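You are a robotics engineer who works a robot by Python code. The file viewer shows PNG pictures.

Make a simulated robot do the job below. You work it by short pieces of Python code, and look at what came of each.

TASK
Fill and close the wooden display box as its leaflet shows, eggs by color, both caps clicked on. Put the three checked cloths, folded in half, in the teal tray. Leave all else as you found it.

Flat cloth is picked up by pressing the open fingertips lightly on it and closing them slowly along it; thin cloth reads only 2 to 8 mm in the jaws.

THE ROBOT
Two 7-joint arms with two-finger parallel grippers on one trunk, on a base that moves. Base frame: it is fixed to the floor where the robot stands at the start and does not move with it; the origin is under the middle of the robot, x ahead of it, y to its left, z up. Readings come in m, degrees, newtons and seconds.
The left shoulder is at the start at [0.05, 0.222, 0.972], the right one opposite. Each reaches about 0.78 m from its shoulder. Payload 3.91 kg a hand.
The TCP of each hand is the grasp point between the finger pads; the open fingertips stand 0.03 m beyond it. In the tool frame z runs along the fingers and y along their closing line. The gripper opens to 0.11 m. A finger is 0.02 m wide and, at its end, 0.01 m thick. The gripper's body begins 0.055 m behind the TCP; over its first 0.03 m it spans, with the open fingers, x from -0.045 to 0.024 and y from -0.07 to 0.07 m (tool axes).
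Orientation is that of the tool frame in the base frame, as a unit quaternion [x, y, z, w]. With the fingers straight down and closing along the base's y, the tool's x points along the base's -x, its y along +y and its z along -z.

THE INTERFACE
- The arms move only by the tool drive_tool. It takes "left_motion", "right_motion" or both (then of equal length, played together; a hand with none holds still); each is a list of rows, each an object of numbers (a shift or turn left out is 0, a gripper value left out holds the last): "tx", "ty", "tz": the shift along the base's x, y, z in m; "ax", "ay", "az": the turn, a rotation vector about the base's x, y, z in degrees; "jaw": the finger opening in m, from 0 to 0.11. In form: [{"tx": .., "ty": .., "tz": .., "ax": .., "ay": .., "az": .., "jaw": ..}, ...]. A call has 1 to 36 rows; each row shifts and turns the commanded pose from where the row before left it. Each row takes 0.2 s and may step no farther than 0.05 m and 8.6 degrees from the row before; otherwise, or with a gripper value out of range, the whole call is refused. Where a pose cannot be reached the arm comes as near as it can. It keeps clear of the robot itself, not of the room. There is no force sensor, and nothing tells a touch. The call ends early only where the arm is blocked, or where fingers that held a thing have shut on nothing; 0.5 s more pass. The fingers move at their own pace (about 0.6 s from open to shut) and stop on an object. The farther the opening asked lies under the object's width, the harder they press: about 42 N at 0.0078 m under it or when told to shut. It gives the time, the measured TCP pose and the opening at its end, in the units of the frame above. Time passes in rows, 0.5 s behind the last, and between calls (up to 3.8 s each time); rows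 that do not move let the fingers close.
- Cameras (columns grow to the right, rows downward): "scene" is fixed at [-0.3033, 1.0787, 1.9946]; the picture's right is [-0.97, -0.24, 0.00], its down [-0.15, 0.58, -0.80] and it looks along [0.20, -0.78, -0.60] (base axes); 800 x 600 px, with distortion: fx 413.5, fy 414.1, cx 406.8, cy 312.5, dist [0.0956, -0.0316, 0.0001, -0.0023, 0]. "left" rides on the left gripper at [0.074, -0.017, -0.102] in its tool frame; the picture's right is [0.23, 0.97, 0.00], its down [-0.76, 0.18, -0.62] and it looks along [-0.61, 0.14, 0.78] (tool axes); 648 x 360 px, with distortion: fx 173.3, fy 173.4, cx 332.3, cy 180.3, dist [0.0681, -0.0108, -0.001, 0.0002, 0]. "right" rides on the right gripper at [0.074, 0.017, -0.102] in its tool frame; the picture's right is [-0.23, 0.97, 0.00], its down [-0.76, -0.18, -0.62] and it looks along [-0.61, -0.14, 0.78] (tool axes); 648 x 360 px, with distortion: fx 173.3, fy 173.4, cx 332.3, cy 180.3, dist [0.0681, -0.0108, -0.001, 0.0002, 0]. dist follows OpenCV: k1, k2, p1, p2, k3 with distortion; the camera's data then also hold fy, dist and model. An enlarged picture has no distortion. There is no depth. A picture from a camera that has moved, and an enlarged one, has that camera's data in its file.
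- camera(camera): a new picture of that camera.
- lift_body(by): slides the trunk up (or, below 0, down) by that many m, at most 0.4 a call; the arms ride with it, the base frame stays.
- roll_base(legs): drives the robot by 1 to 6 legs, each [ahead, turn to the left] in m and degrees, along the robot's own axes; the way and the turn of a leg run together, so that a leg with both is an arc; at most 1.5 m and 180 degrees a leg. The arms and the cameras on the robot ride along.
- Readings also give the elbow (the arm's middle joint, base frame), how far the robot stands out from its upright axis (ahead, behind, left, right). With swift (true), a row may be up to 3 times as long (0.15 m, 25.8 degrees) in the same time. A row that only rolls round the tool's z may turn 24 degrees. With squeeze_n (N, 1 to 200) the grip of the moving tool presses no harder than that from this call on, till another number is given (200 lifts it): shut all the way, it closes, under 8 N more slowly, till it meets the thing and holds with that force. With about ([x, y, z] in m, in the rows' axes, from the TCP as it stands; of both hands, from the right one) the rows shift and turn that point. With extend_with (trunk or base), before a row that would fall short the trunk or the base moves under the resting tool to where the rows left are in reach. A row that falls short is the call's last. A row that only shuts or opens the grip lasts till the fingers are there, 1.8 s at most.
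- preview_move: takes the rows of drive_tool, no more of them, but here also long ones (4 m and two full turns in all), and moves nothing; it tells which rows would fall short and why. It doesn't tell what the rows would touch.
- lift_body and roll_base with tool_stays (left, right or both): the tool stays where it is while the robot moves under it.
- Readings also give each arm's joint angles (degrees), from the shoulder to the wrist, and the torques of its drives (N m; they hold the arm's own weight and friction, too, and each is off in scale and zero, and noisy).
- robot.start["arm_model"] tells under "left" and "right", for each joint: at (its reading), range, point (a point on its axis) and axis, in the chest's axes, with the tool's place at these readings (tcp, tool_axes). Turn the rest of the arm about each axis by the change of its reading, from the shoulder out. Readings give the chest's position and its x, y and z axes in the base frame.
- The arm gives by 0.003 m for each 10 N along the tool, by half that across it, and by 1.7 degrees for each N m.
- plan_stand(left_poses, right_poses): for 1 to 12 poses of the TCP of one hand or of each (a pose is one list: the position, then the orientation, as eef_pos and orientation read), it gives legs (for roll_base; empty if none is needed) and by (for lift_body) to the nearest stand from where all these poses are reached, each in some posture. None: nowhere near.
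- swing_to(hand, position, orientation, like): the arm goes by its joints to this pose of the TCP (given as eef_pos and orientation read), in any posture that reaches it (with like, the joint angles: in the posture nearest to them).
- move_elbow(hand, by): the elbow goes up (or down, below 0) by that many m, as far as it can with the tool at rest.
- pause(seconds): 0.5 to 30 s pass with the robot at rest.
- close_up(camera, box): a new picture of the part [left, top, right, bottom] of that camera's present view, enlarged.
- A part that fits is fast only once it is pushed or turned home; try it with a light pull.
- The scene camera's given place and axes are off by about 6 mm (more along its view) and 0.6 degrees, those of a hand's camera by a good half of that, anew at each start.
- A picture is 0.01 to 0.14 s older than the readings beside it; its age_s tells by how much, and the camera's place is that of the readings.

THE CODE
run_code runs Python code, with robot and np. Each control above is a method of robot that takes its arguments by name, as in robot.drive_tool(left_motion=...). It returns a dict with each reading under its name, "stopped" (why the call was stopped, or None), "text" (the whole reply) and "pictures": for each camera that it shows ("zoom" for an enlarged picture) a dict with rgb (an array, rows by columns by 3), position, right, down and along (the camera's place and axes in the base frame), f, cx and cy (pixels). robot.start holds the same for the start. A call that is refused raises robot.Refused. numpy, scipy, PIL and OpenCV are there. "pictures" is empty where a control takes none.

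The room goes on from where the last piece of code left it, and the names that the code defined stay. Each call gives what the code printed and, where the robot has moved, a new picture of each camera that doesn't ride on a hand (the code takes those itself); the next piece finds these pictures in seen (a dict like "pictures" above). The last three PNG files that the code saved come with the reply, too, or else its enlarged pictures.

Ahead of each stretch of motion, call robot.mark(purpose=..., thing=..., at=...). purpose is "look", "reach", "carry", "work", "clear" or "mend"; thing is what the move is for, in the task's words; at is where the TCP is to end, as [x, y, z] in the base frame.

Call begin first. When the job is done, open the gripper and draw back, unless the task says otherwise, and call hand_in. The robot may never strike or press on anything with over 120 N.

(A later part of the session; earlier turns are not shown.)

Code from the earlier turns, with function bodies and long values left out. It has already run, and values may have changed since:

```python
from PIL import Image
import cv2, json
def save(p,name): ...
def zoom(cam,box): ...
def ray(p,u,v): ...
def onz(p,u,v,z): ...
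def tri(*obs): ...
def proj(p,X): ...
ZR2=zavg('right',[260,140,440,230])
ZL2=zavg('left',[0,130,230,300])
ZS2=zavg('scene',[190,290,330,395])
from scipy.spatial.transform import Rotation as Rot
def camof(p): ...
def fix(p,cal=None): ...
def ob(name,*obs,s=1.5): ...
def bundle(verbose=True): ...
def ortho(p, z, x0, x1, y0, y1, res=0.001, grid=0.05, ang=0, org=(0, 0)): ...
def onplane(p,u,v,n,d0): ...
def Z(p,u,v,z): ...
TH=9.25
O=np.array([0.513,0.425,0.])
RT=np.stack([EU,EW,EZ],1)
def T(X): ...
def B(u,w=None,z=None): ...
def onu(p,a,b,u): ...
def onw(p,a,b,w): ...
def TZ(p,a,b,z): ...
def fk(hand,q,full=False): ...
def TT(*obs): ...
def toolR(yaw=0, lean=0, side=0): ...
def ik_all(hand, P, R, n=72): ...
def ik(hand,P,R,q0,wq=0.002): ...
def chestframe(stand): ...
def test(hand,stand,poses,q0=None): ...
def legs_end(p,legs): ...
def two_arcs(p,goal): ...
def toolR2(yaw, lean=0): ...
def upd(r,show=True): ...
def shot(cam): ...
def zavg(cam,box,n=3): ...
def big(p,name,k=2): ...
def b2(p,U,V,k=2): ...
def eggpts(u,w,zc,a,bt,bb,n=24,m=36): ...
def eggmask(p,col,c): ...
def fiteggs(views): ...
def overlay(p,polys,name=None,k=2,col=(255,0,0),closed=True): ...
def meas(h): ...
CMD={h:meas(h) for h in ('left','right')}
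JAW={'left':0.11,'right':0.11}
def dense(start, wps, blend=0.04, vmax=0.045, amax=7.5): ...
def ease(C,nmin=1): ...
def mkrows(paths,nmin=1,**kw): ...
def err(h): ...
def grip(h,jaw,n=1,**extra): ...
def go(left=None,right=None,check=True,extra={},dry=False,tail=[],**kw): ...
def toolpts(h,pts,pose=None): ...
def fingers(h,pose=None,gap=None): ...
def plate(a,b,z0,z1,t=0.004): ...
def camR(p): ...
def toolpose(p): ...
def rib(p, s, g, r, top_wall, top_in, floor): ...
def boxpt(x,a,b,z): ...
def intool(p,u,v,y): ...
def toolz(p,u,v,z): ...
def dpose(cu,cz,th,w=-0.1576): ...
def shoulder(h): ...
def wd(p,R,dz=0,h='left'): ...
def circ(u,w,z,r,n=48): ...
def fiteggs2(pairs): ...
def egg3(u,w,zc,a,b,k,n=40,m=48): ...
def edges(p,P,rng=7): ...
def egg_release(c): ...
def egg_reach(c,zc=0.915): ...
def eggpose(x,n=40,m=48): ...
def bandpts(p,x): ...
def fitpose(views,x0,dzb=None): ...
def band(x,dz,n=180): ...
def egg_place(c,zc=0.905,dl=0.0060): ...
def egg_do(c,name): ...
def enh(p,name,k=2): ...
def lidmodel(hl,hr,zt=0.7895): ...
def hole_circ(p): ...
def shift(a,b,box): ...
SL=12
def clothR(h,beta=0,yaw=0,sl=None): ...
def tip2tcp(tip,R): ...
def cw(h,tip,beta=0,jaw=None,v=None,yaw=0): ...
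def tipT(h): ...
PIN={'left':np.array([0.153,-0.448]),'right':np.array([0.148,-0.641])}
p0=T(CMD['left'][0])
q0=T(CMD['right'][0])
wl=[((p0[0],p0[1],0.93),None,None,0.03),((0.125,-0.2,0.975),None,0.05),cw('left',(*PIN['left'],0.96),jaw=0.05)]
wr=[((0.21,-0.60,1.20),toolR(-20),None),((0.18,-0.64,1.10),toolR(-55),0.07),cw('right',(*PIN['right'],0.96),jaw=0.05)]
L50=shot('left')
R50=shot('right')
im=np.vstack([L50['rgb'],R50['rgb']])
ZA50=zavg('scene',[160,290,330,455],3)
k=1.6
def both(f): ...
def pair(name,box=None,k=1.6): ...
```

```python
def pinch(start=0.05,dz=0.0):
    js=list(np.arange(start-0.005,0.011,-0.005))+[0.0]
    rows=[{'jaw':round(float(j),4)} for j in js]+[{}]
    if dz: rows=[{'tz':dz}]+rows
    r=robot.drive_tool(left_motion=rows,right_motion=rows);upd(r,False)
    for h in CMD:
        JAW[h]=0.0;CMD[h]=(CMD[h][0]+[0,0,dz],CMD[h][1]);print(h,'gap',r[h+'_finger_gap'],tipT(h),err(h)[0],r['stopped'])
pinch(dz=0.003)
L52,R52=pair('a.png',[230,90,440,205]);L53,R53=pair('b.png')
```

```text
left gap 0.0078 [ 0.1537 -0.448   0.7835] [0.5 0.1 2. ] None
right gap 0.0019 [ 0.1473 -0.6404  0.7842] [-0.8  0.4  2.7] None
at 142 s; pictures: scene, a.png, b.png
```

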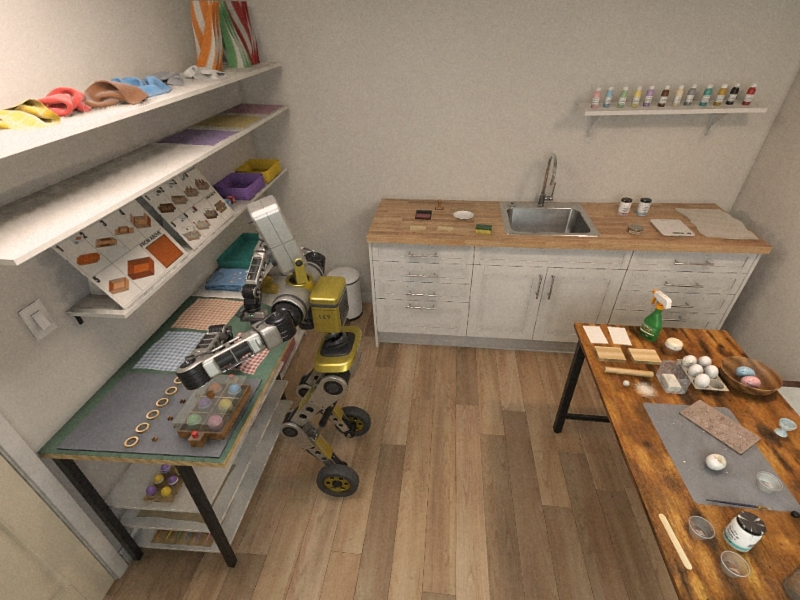

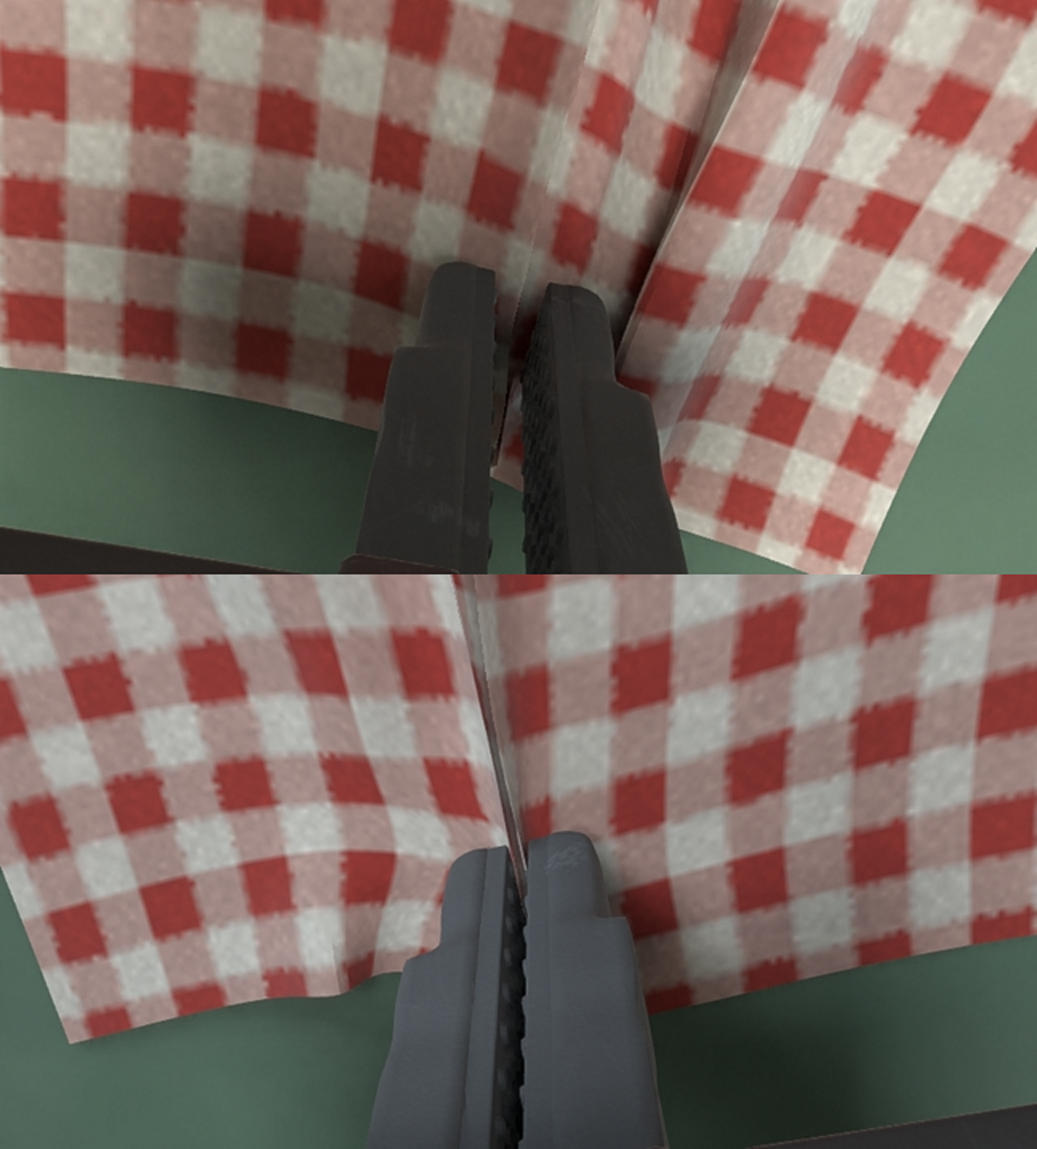

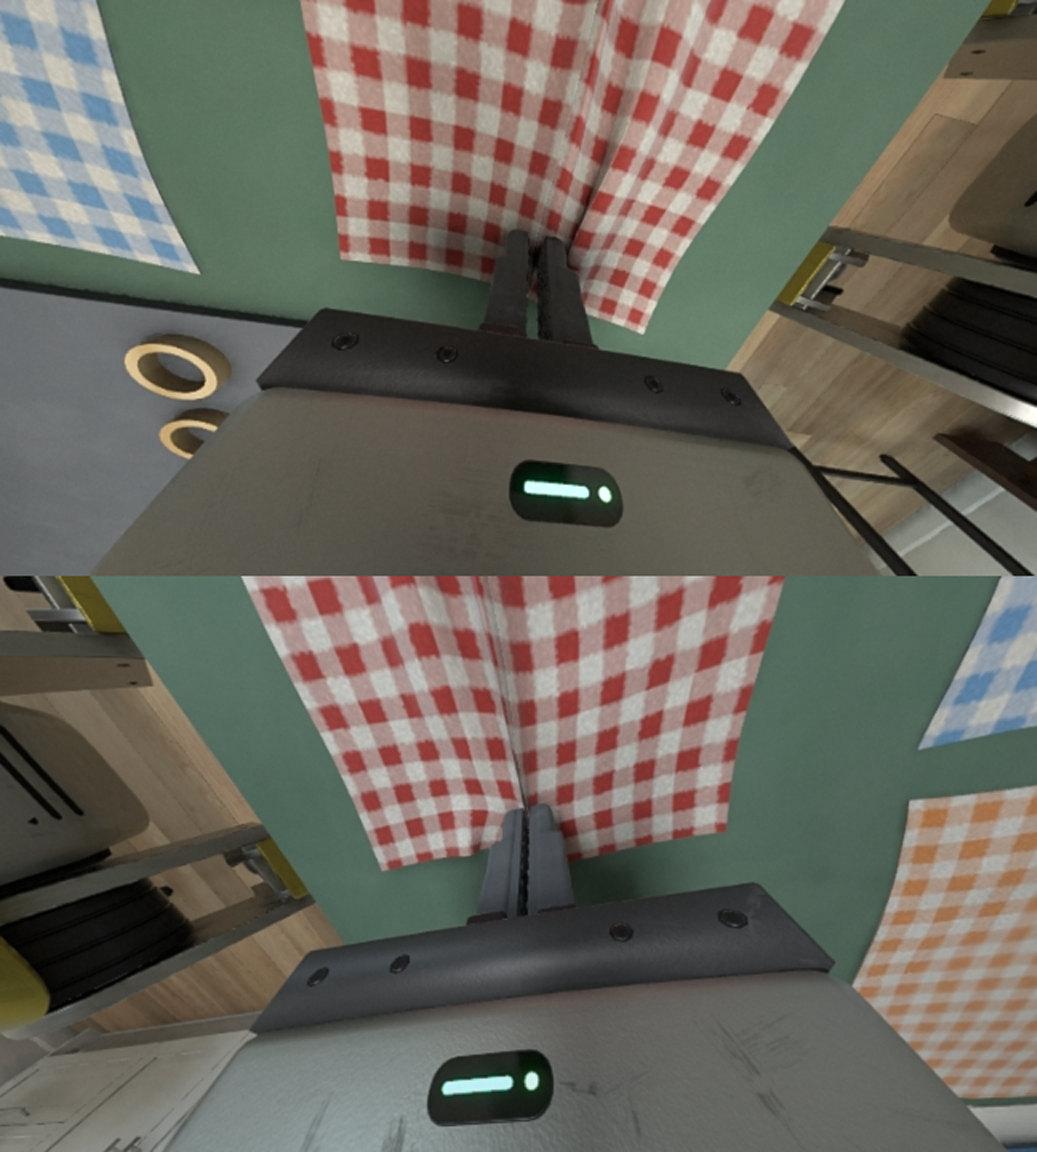

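```python
k=1.6
print('FL',TZ(*b2(L53,341,260,k),0.7795),'NL',TZ(*b2(L53,644,333,k),0.7795),'NR',TZ(*b2(R53,383,294,k),0.7795),'FR',TZ(*b2(R53,727,255,k),0.7795))
robot.mark(purpose='carry',thing='red cloth, folded, to the teal tray',at=list(B(0.5,-1.3,0.81)))
r=go(**both(lambda h:[cw(h,(*PIN[h],0.83),v=0.012),cw(h,(PIN[h][0]+0.02,PIN[h][1],0.955),v=0.02)]),blend=0.02)
L54,R54=pair('a.png');ZA54=zavg('scene',[190,290,310,400],3);big(ZA54,'b.png',1.6)
```

```text
FL [ 0.2542 -0.4189  0.7795] NL [ 0.0692 -0.4057  0.7795] NR [ 0.0527 -0.6514  0.7795] FR [ 0.2475 -0.666   0.7795]
left 12 rows; T [ 0.1524 -0.4408  0.8495] err [ -20.6    0.9 -134.8] [-0.15 -0.08 -0.02] gap 0.0 q [ 84.  48. -97. 127. -98.  72. -12.] tq [8.55, -0.36, 5.59, 0.58, 0.02, -0.09, 0.06]
right 12 rows; T [ 0.1473 -0.648   0.8506] err [ -20.7   -0.8 -133.7] [ 0.21 -0.03  0.21] gap 0.0019 q [ 107.   38. -122.  128.  -92.   53.   -4.] tq [9.99, 0.21, 5.58, -0.08, 0.07, -0.18, 0.01]
STOPPED stopped in row 4 (left hand): the held thing left the tool; the commanded pose is now the measured one clock: 142.9
left_eef_pos: [0.7343, 0.0144, 0.8495]
left_orientation: [0.757, -0.644, 0.081, 0.068]
left_finger_gap: 0.0
left_joint angles: [83.5, 48.4, -96.6, 127.2, -98.0, 71.5, -11.6]
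left_joint torques: [8.55, -0.36, 5.59, 0.58, 0.02, -0.09, 0.06]
left_elbow: [0.61, 0.315, 1.071]
right_eef_pos: [0.7625, -0.1909, 0.8506]
right_orientation: [0.643, 0.759, 0.069, -0.081]
right_finger_gap: 0.0019
right_joint angles: [106.9, 38.1, -122.0, 127.8, -91.6, 52.9, -3.6]
right_joint torques: [9.99, 0.21, 5.58, -0.08, 0.07, -0.18, 0.01]
right_elbow: [0.778, -0.492, 1.158]
left joints allow a turn about the tool's z of: [160.0, -180.0]
right joints allow a turn about the tool's z of: [170.0, -160.0]
trunk travel left (down, up): [-0.339, 0.143]
robot x, y, heading: [0.4242, -0.1547, 9.6]
stands out: [0.39, 0.29, 0.49, 0.46]
chest position: [0.4274, -0.1546, 1.0973]
chest axes: [[0.9852, 0.1714, 0.0001], [-0.1714, 0.9852, 0.0001], [-0.0001, -0.0001, 1.0]]
stopped in row 4 (left hand): the held thing left the tool; the commanded pose is now the measured one
Traceback (most recent call last):
  File "code84", line 5, in <module>
    r=go(**both(lambda h:[cw(h,(*PIN[h],0.83),v=0.012),cw(h,(PIN[h][0]+0.02,PIN[h][1],0.955),v=0.02)]),blend=0.02)
  File "code23", line 24, in go
    raise RuntimeError('stopped')
RuntimeError: stopped
at 143 s; pictures: scene
```

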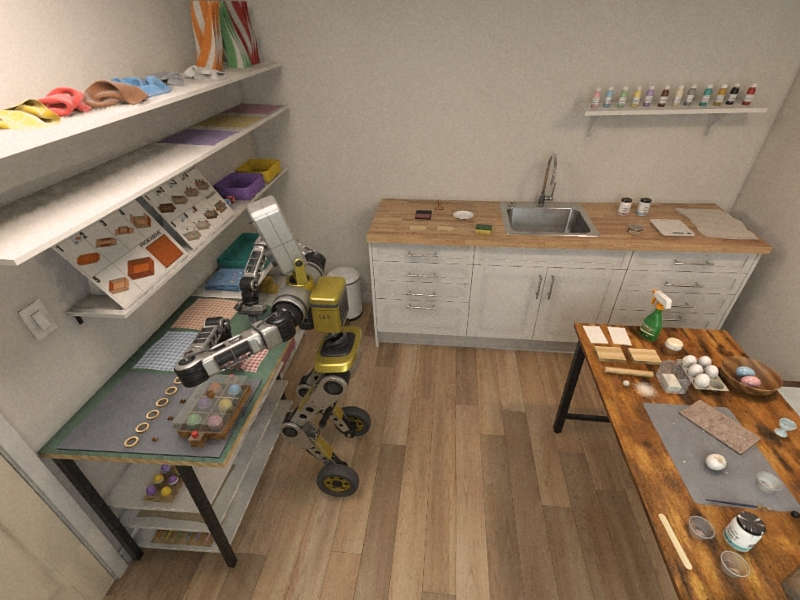

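```python
L54,R54=pair('a.png');L55,R55=pair('b.png',[210,70,460,205]);ZA54=zavg('scene',[200,320,300,395],3);big(ZA54,'c.png',1.6)
```

```text
at 143 s; pictures: a.png, b.png, c.png
```

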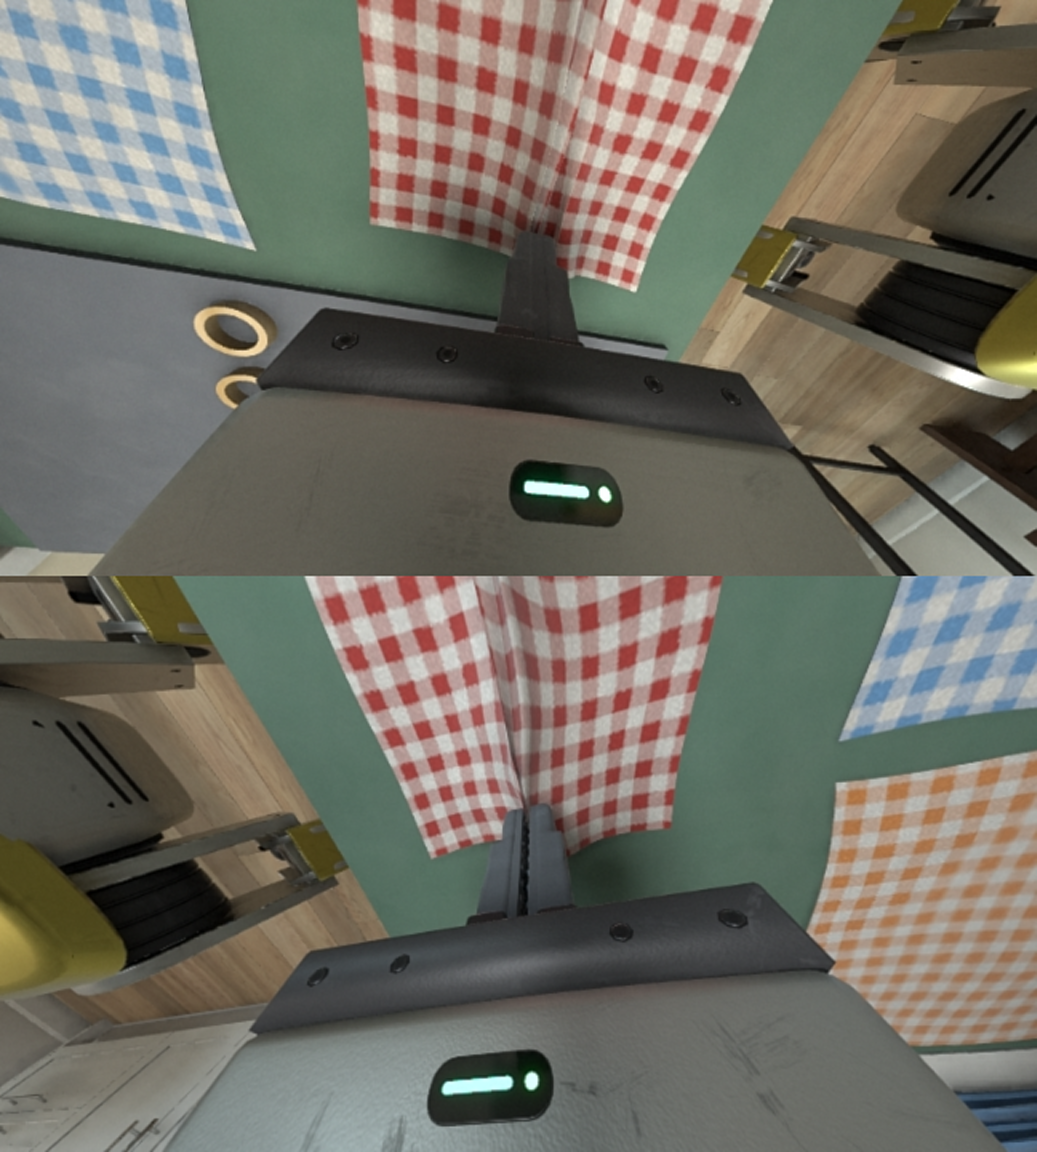

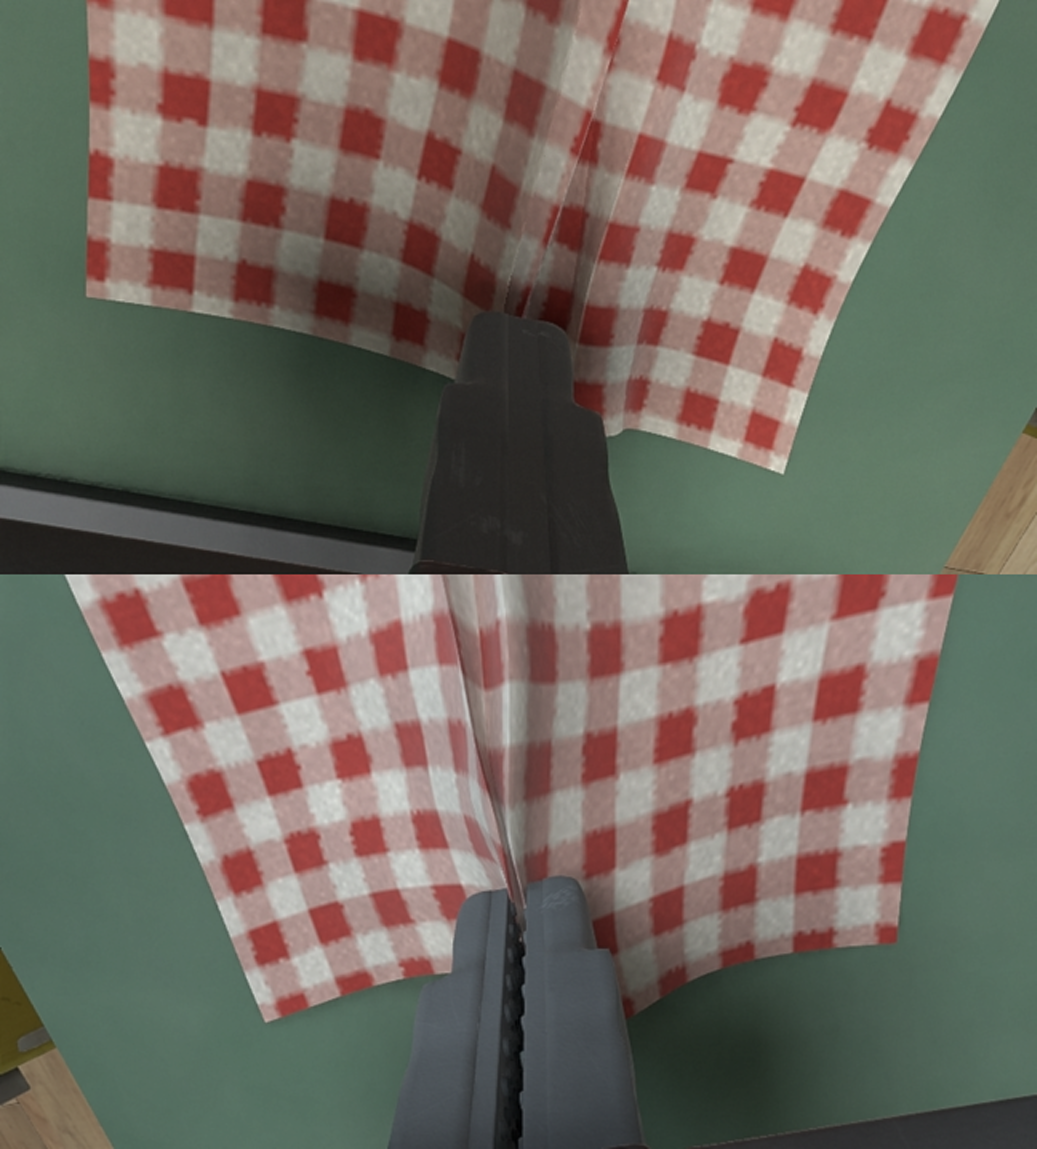

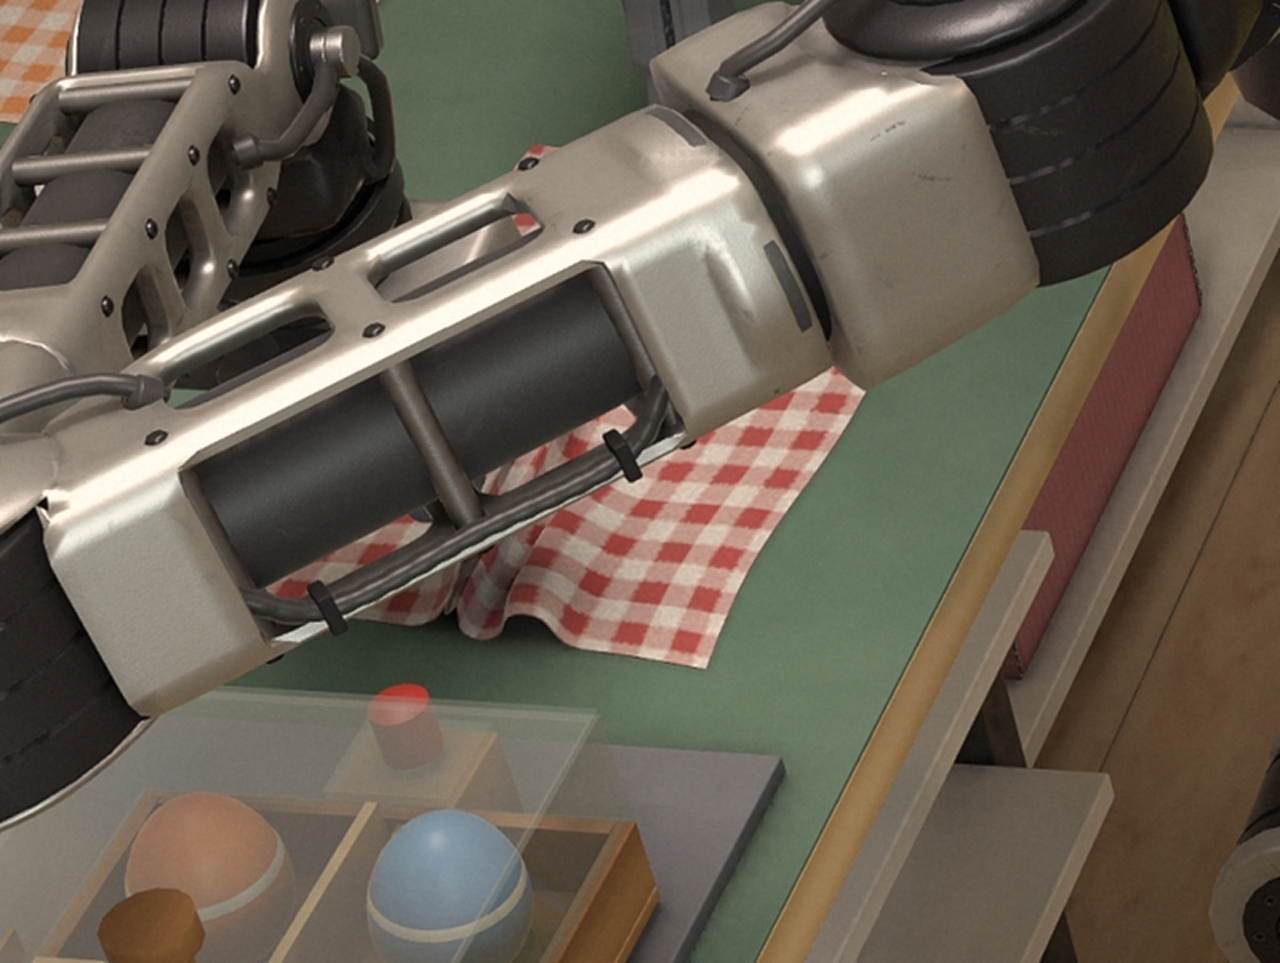

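```python
L56=zavg('left',[285,85,405,175],4);g=dict(L56);g['rgb']=np.clip(L56['rgb'].astype(float)*1.5,0,255).astype(np.uint8);big(g,'a.png')
ZA56=zavg('scene',[218,352,268,380],6);big(ZA56,'b.png',1.6)
Image.fromarray(ortho(L55,0.79,0.05,0.26,-0.52,-0.39,res=0.00025,grid=0.01,ang=TH,org=O[:2])).save('c.png')
```

```text
at 143 s; pictures: a.png, b.png, c.png
```

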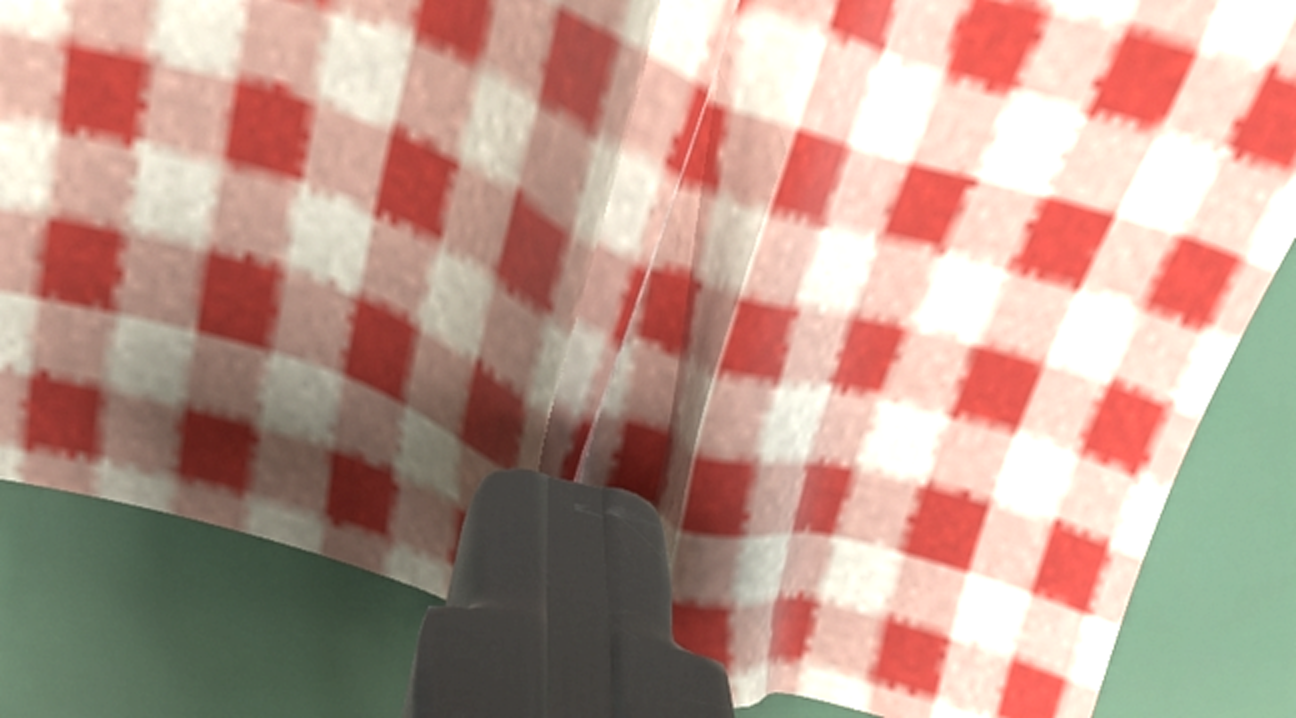

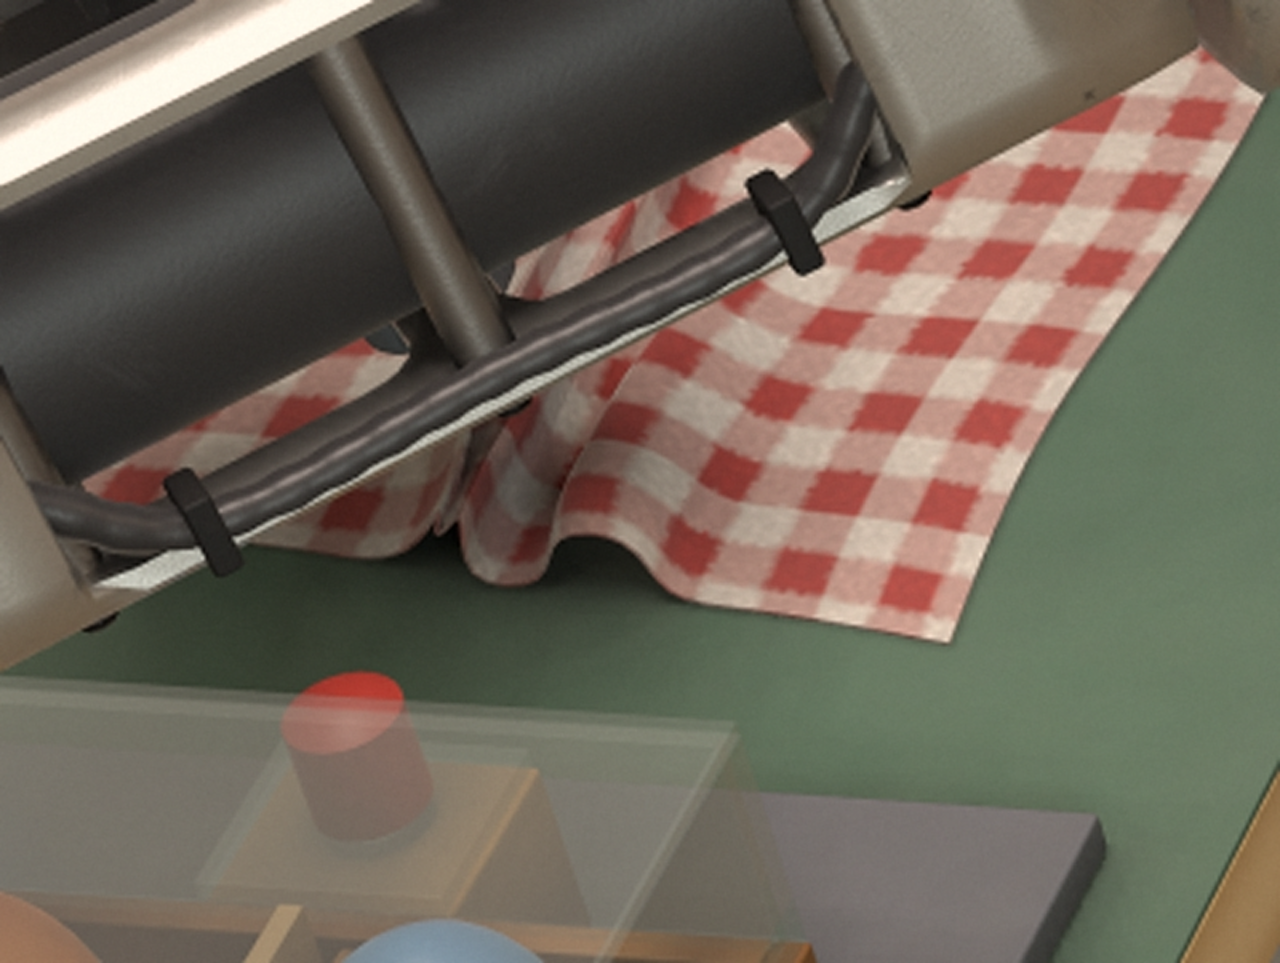

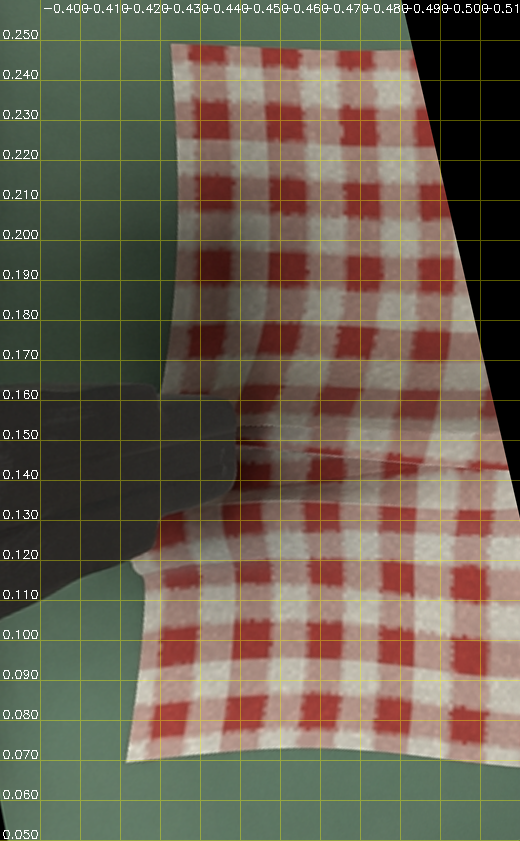

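```python
PIN['left']=np.array([0.156,-0.449])
robot.mark(purpose='mend',thing='red cloth slipped from the left hand',at=list(B(tip2tcp((*PIN['left'],0.785),clothR('left')))))
r=grip('left',0.028)
r=go(left=[cw('left',(*PIN['left'],0.7845),v=0.012)])
L57=zavg('left',[270,85,410,185],2);big(L57,'a.png')
r=robot.drive_tool(left_motion=[{'jaw':0.02},{'jaw':0.012},{'jaw':0.0},{}]);upd(r,False);JAW['left']=0
print(r['left_finger_gap'],tipT('left'),err('left'),r['right_finger_gap'],r['clock'])
L58=zavg('left',[270,85,410,185],2);big(L58,'b.png')
ZA58=zavg('scene',[218,352,268,380],3);big(ZA58,'c.png',1.6)
```

```text
left gap 0.0281 T [ 0.1523 -0.4407  0.8497] err [-0.1  0.1  0.2] [0. 0. 0.] None
left 5 rows; T [ 0.1561 -0.4427  0.8139] err [0.1 0.  0.1] [-0.22  0.01 -0.03] gap 0.0281 q [  79.   47.  -99.  124. -103.   68.  -12.] tq [8.24, -0.44, 5.15, 0.89, -0.1, -0.2, 0.11]
0.0022 [ 0.1558 -0.4492  0.7847] (array([-0.2, -0. ,  0.2]), array([-0.22,  0.01, -0.03])) 0.0019 151.0
at 151 s; pictures: scene, a.png, b.png, c.png
```

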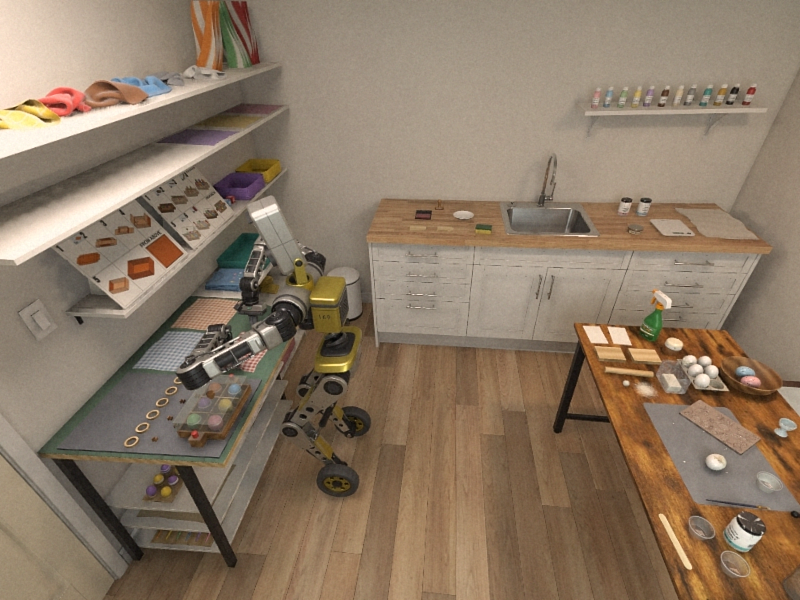

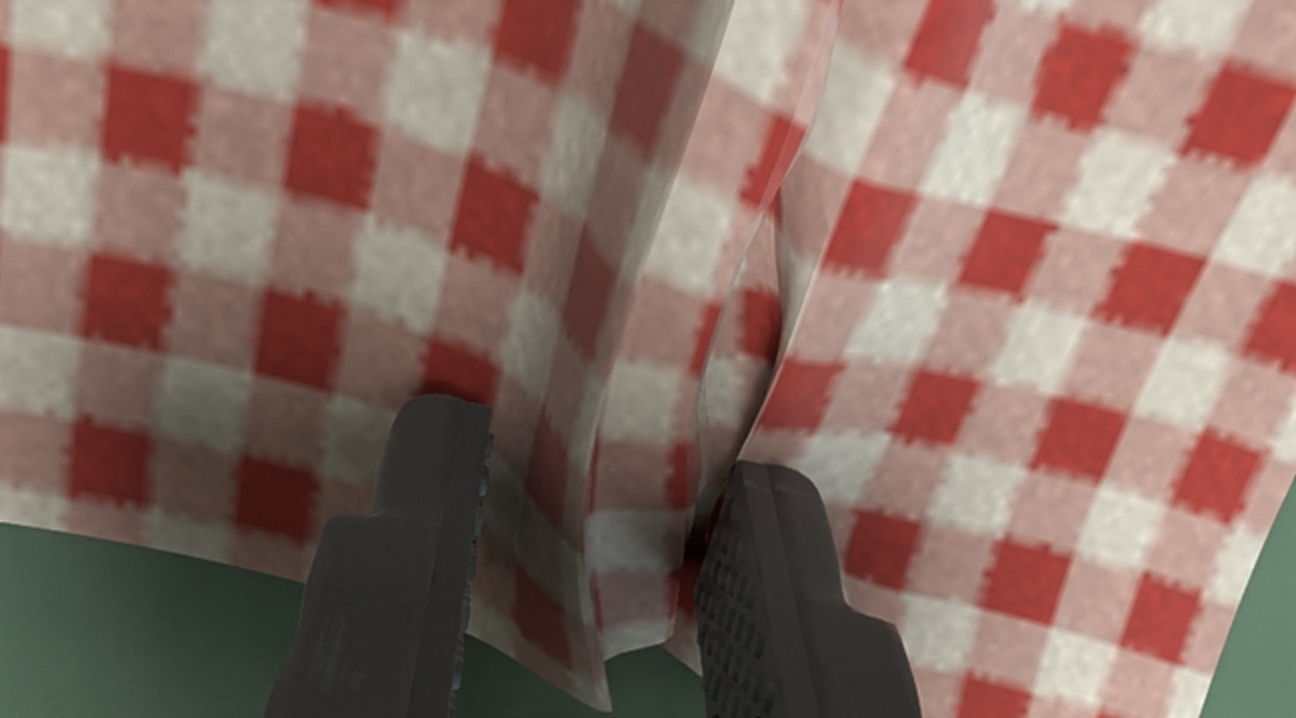

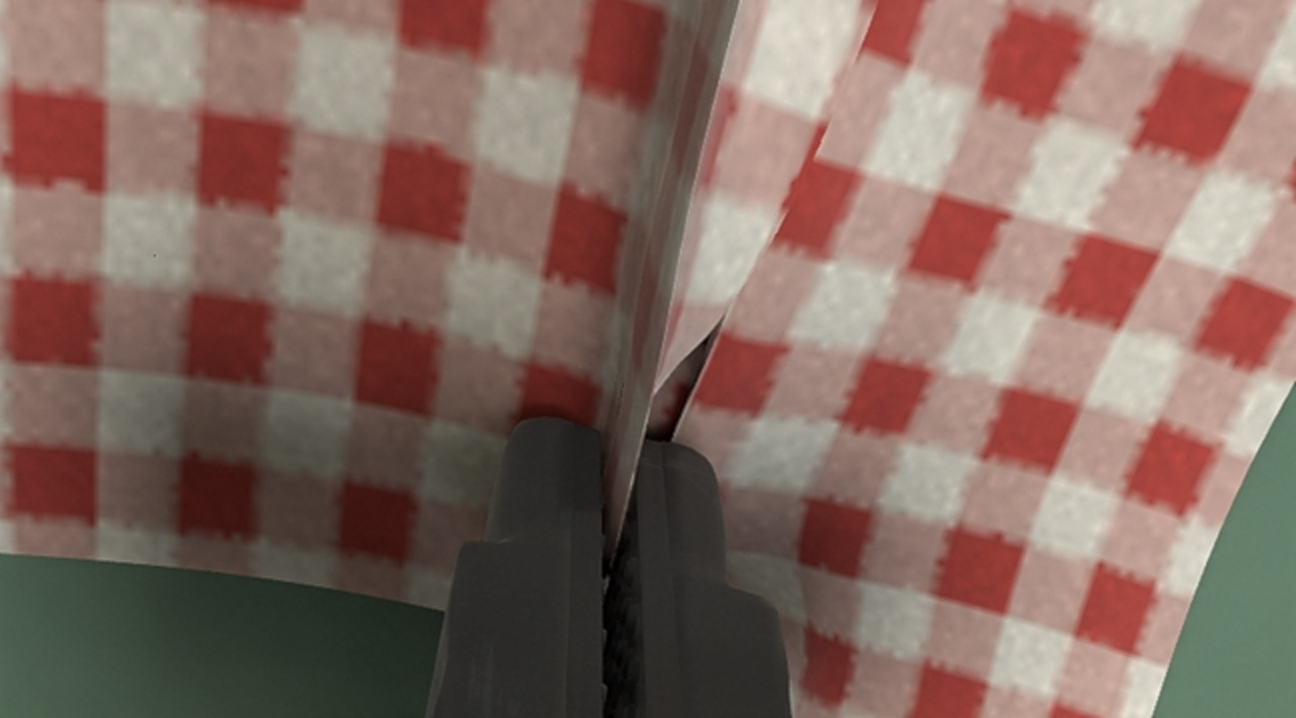

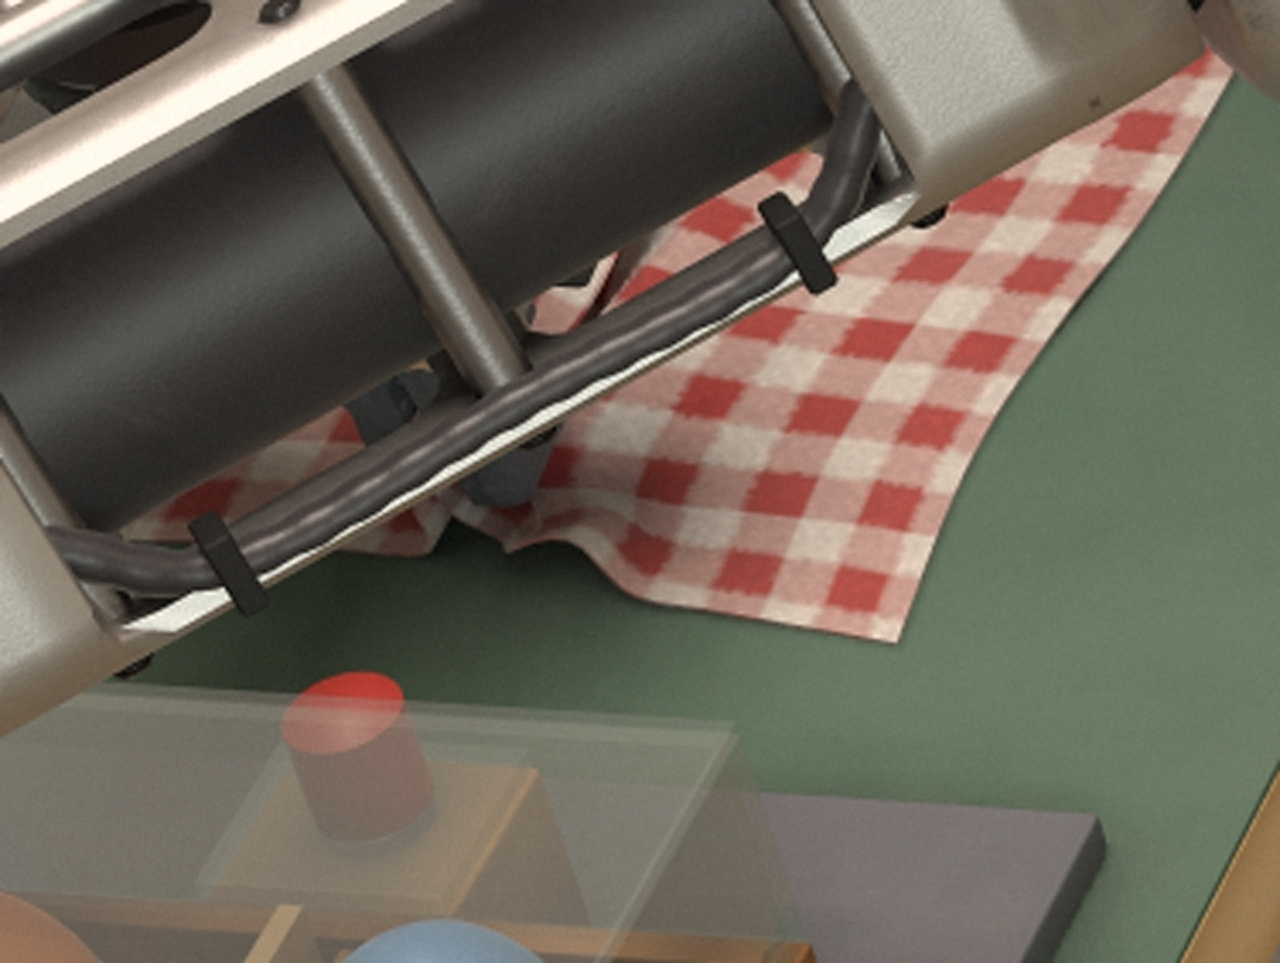

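```python
robot.mark(purpose='carry',thing='red cloth, folded, to the teal tray',at=list(B(0.5,-1.3,0.81)))
JAW['right']=0.0
r=go(left=[cw('left',(0.156,-0.449,0.835),v=0.014),cw('left',(0.175,-0.449,0.945),v=0.02)],right=[cw('right',(0.150,-0.641,0.845),v=0.014),cw('right',(0.175,-0.641,0.953),v=0.02)],blend=0.02)
L59,R59=pair('a.png');ZA59=zavg('scene',[190,290,310,400],3);big(ZA59,'b.png',1.6)
```

```text
left 11 rows; T [ 0.1745 -0.4426  0.9746] err [-0.5  0.2  0.3] [-0.22  0.01 -0.03] gap 0.0022 q [ 97.  47. -85. 122. -77.  84. -14.] tq [9.45, -1.37, 5.85, -1.62, -0.05, -0.08, 0.09]
right 11 rows; T [ 0.1751 -0.6476  0.9825] err [ 0.1 -0.3  0.2] [ 0.29 -0.13  0.28] gap 0.0019 q [ 120.   41. -109.  121.  -67.   68.  -16.] tq [9.17, -0.07, 5.2, -1.72, -0.04, -0.26, 0.04]
at 154 s; pictures: scene, a.png, b.png
```

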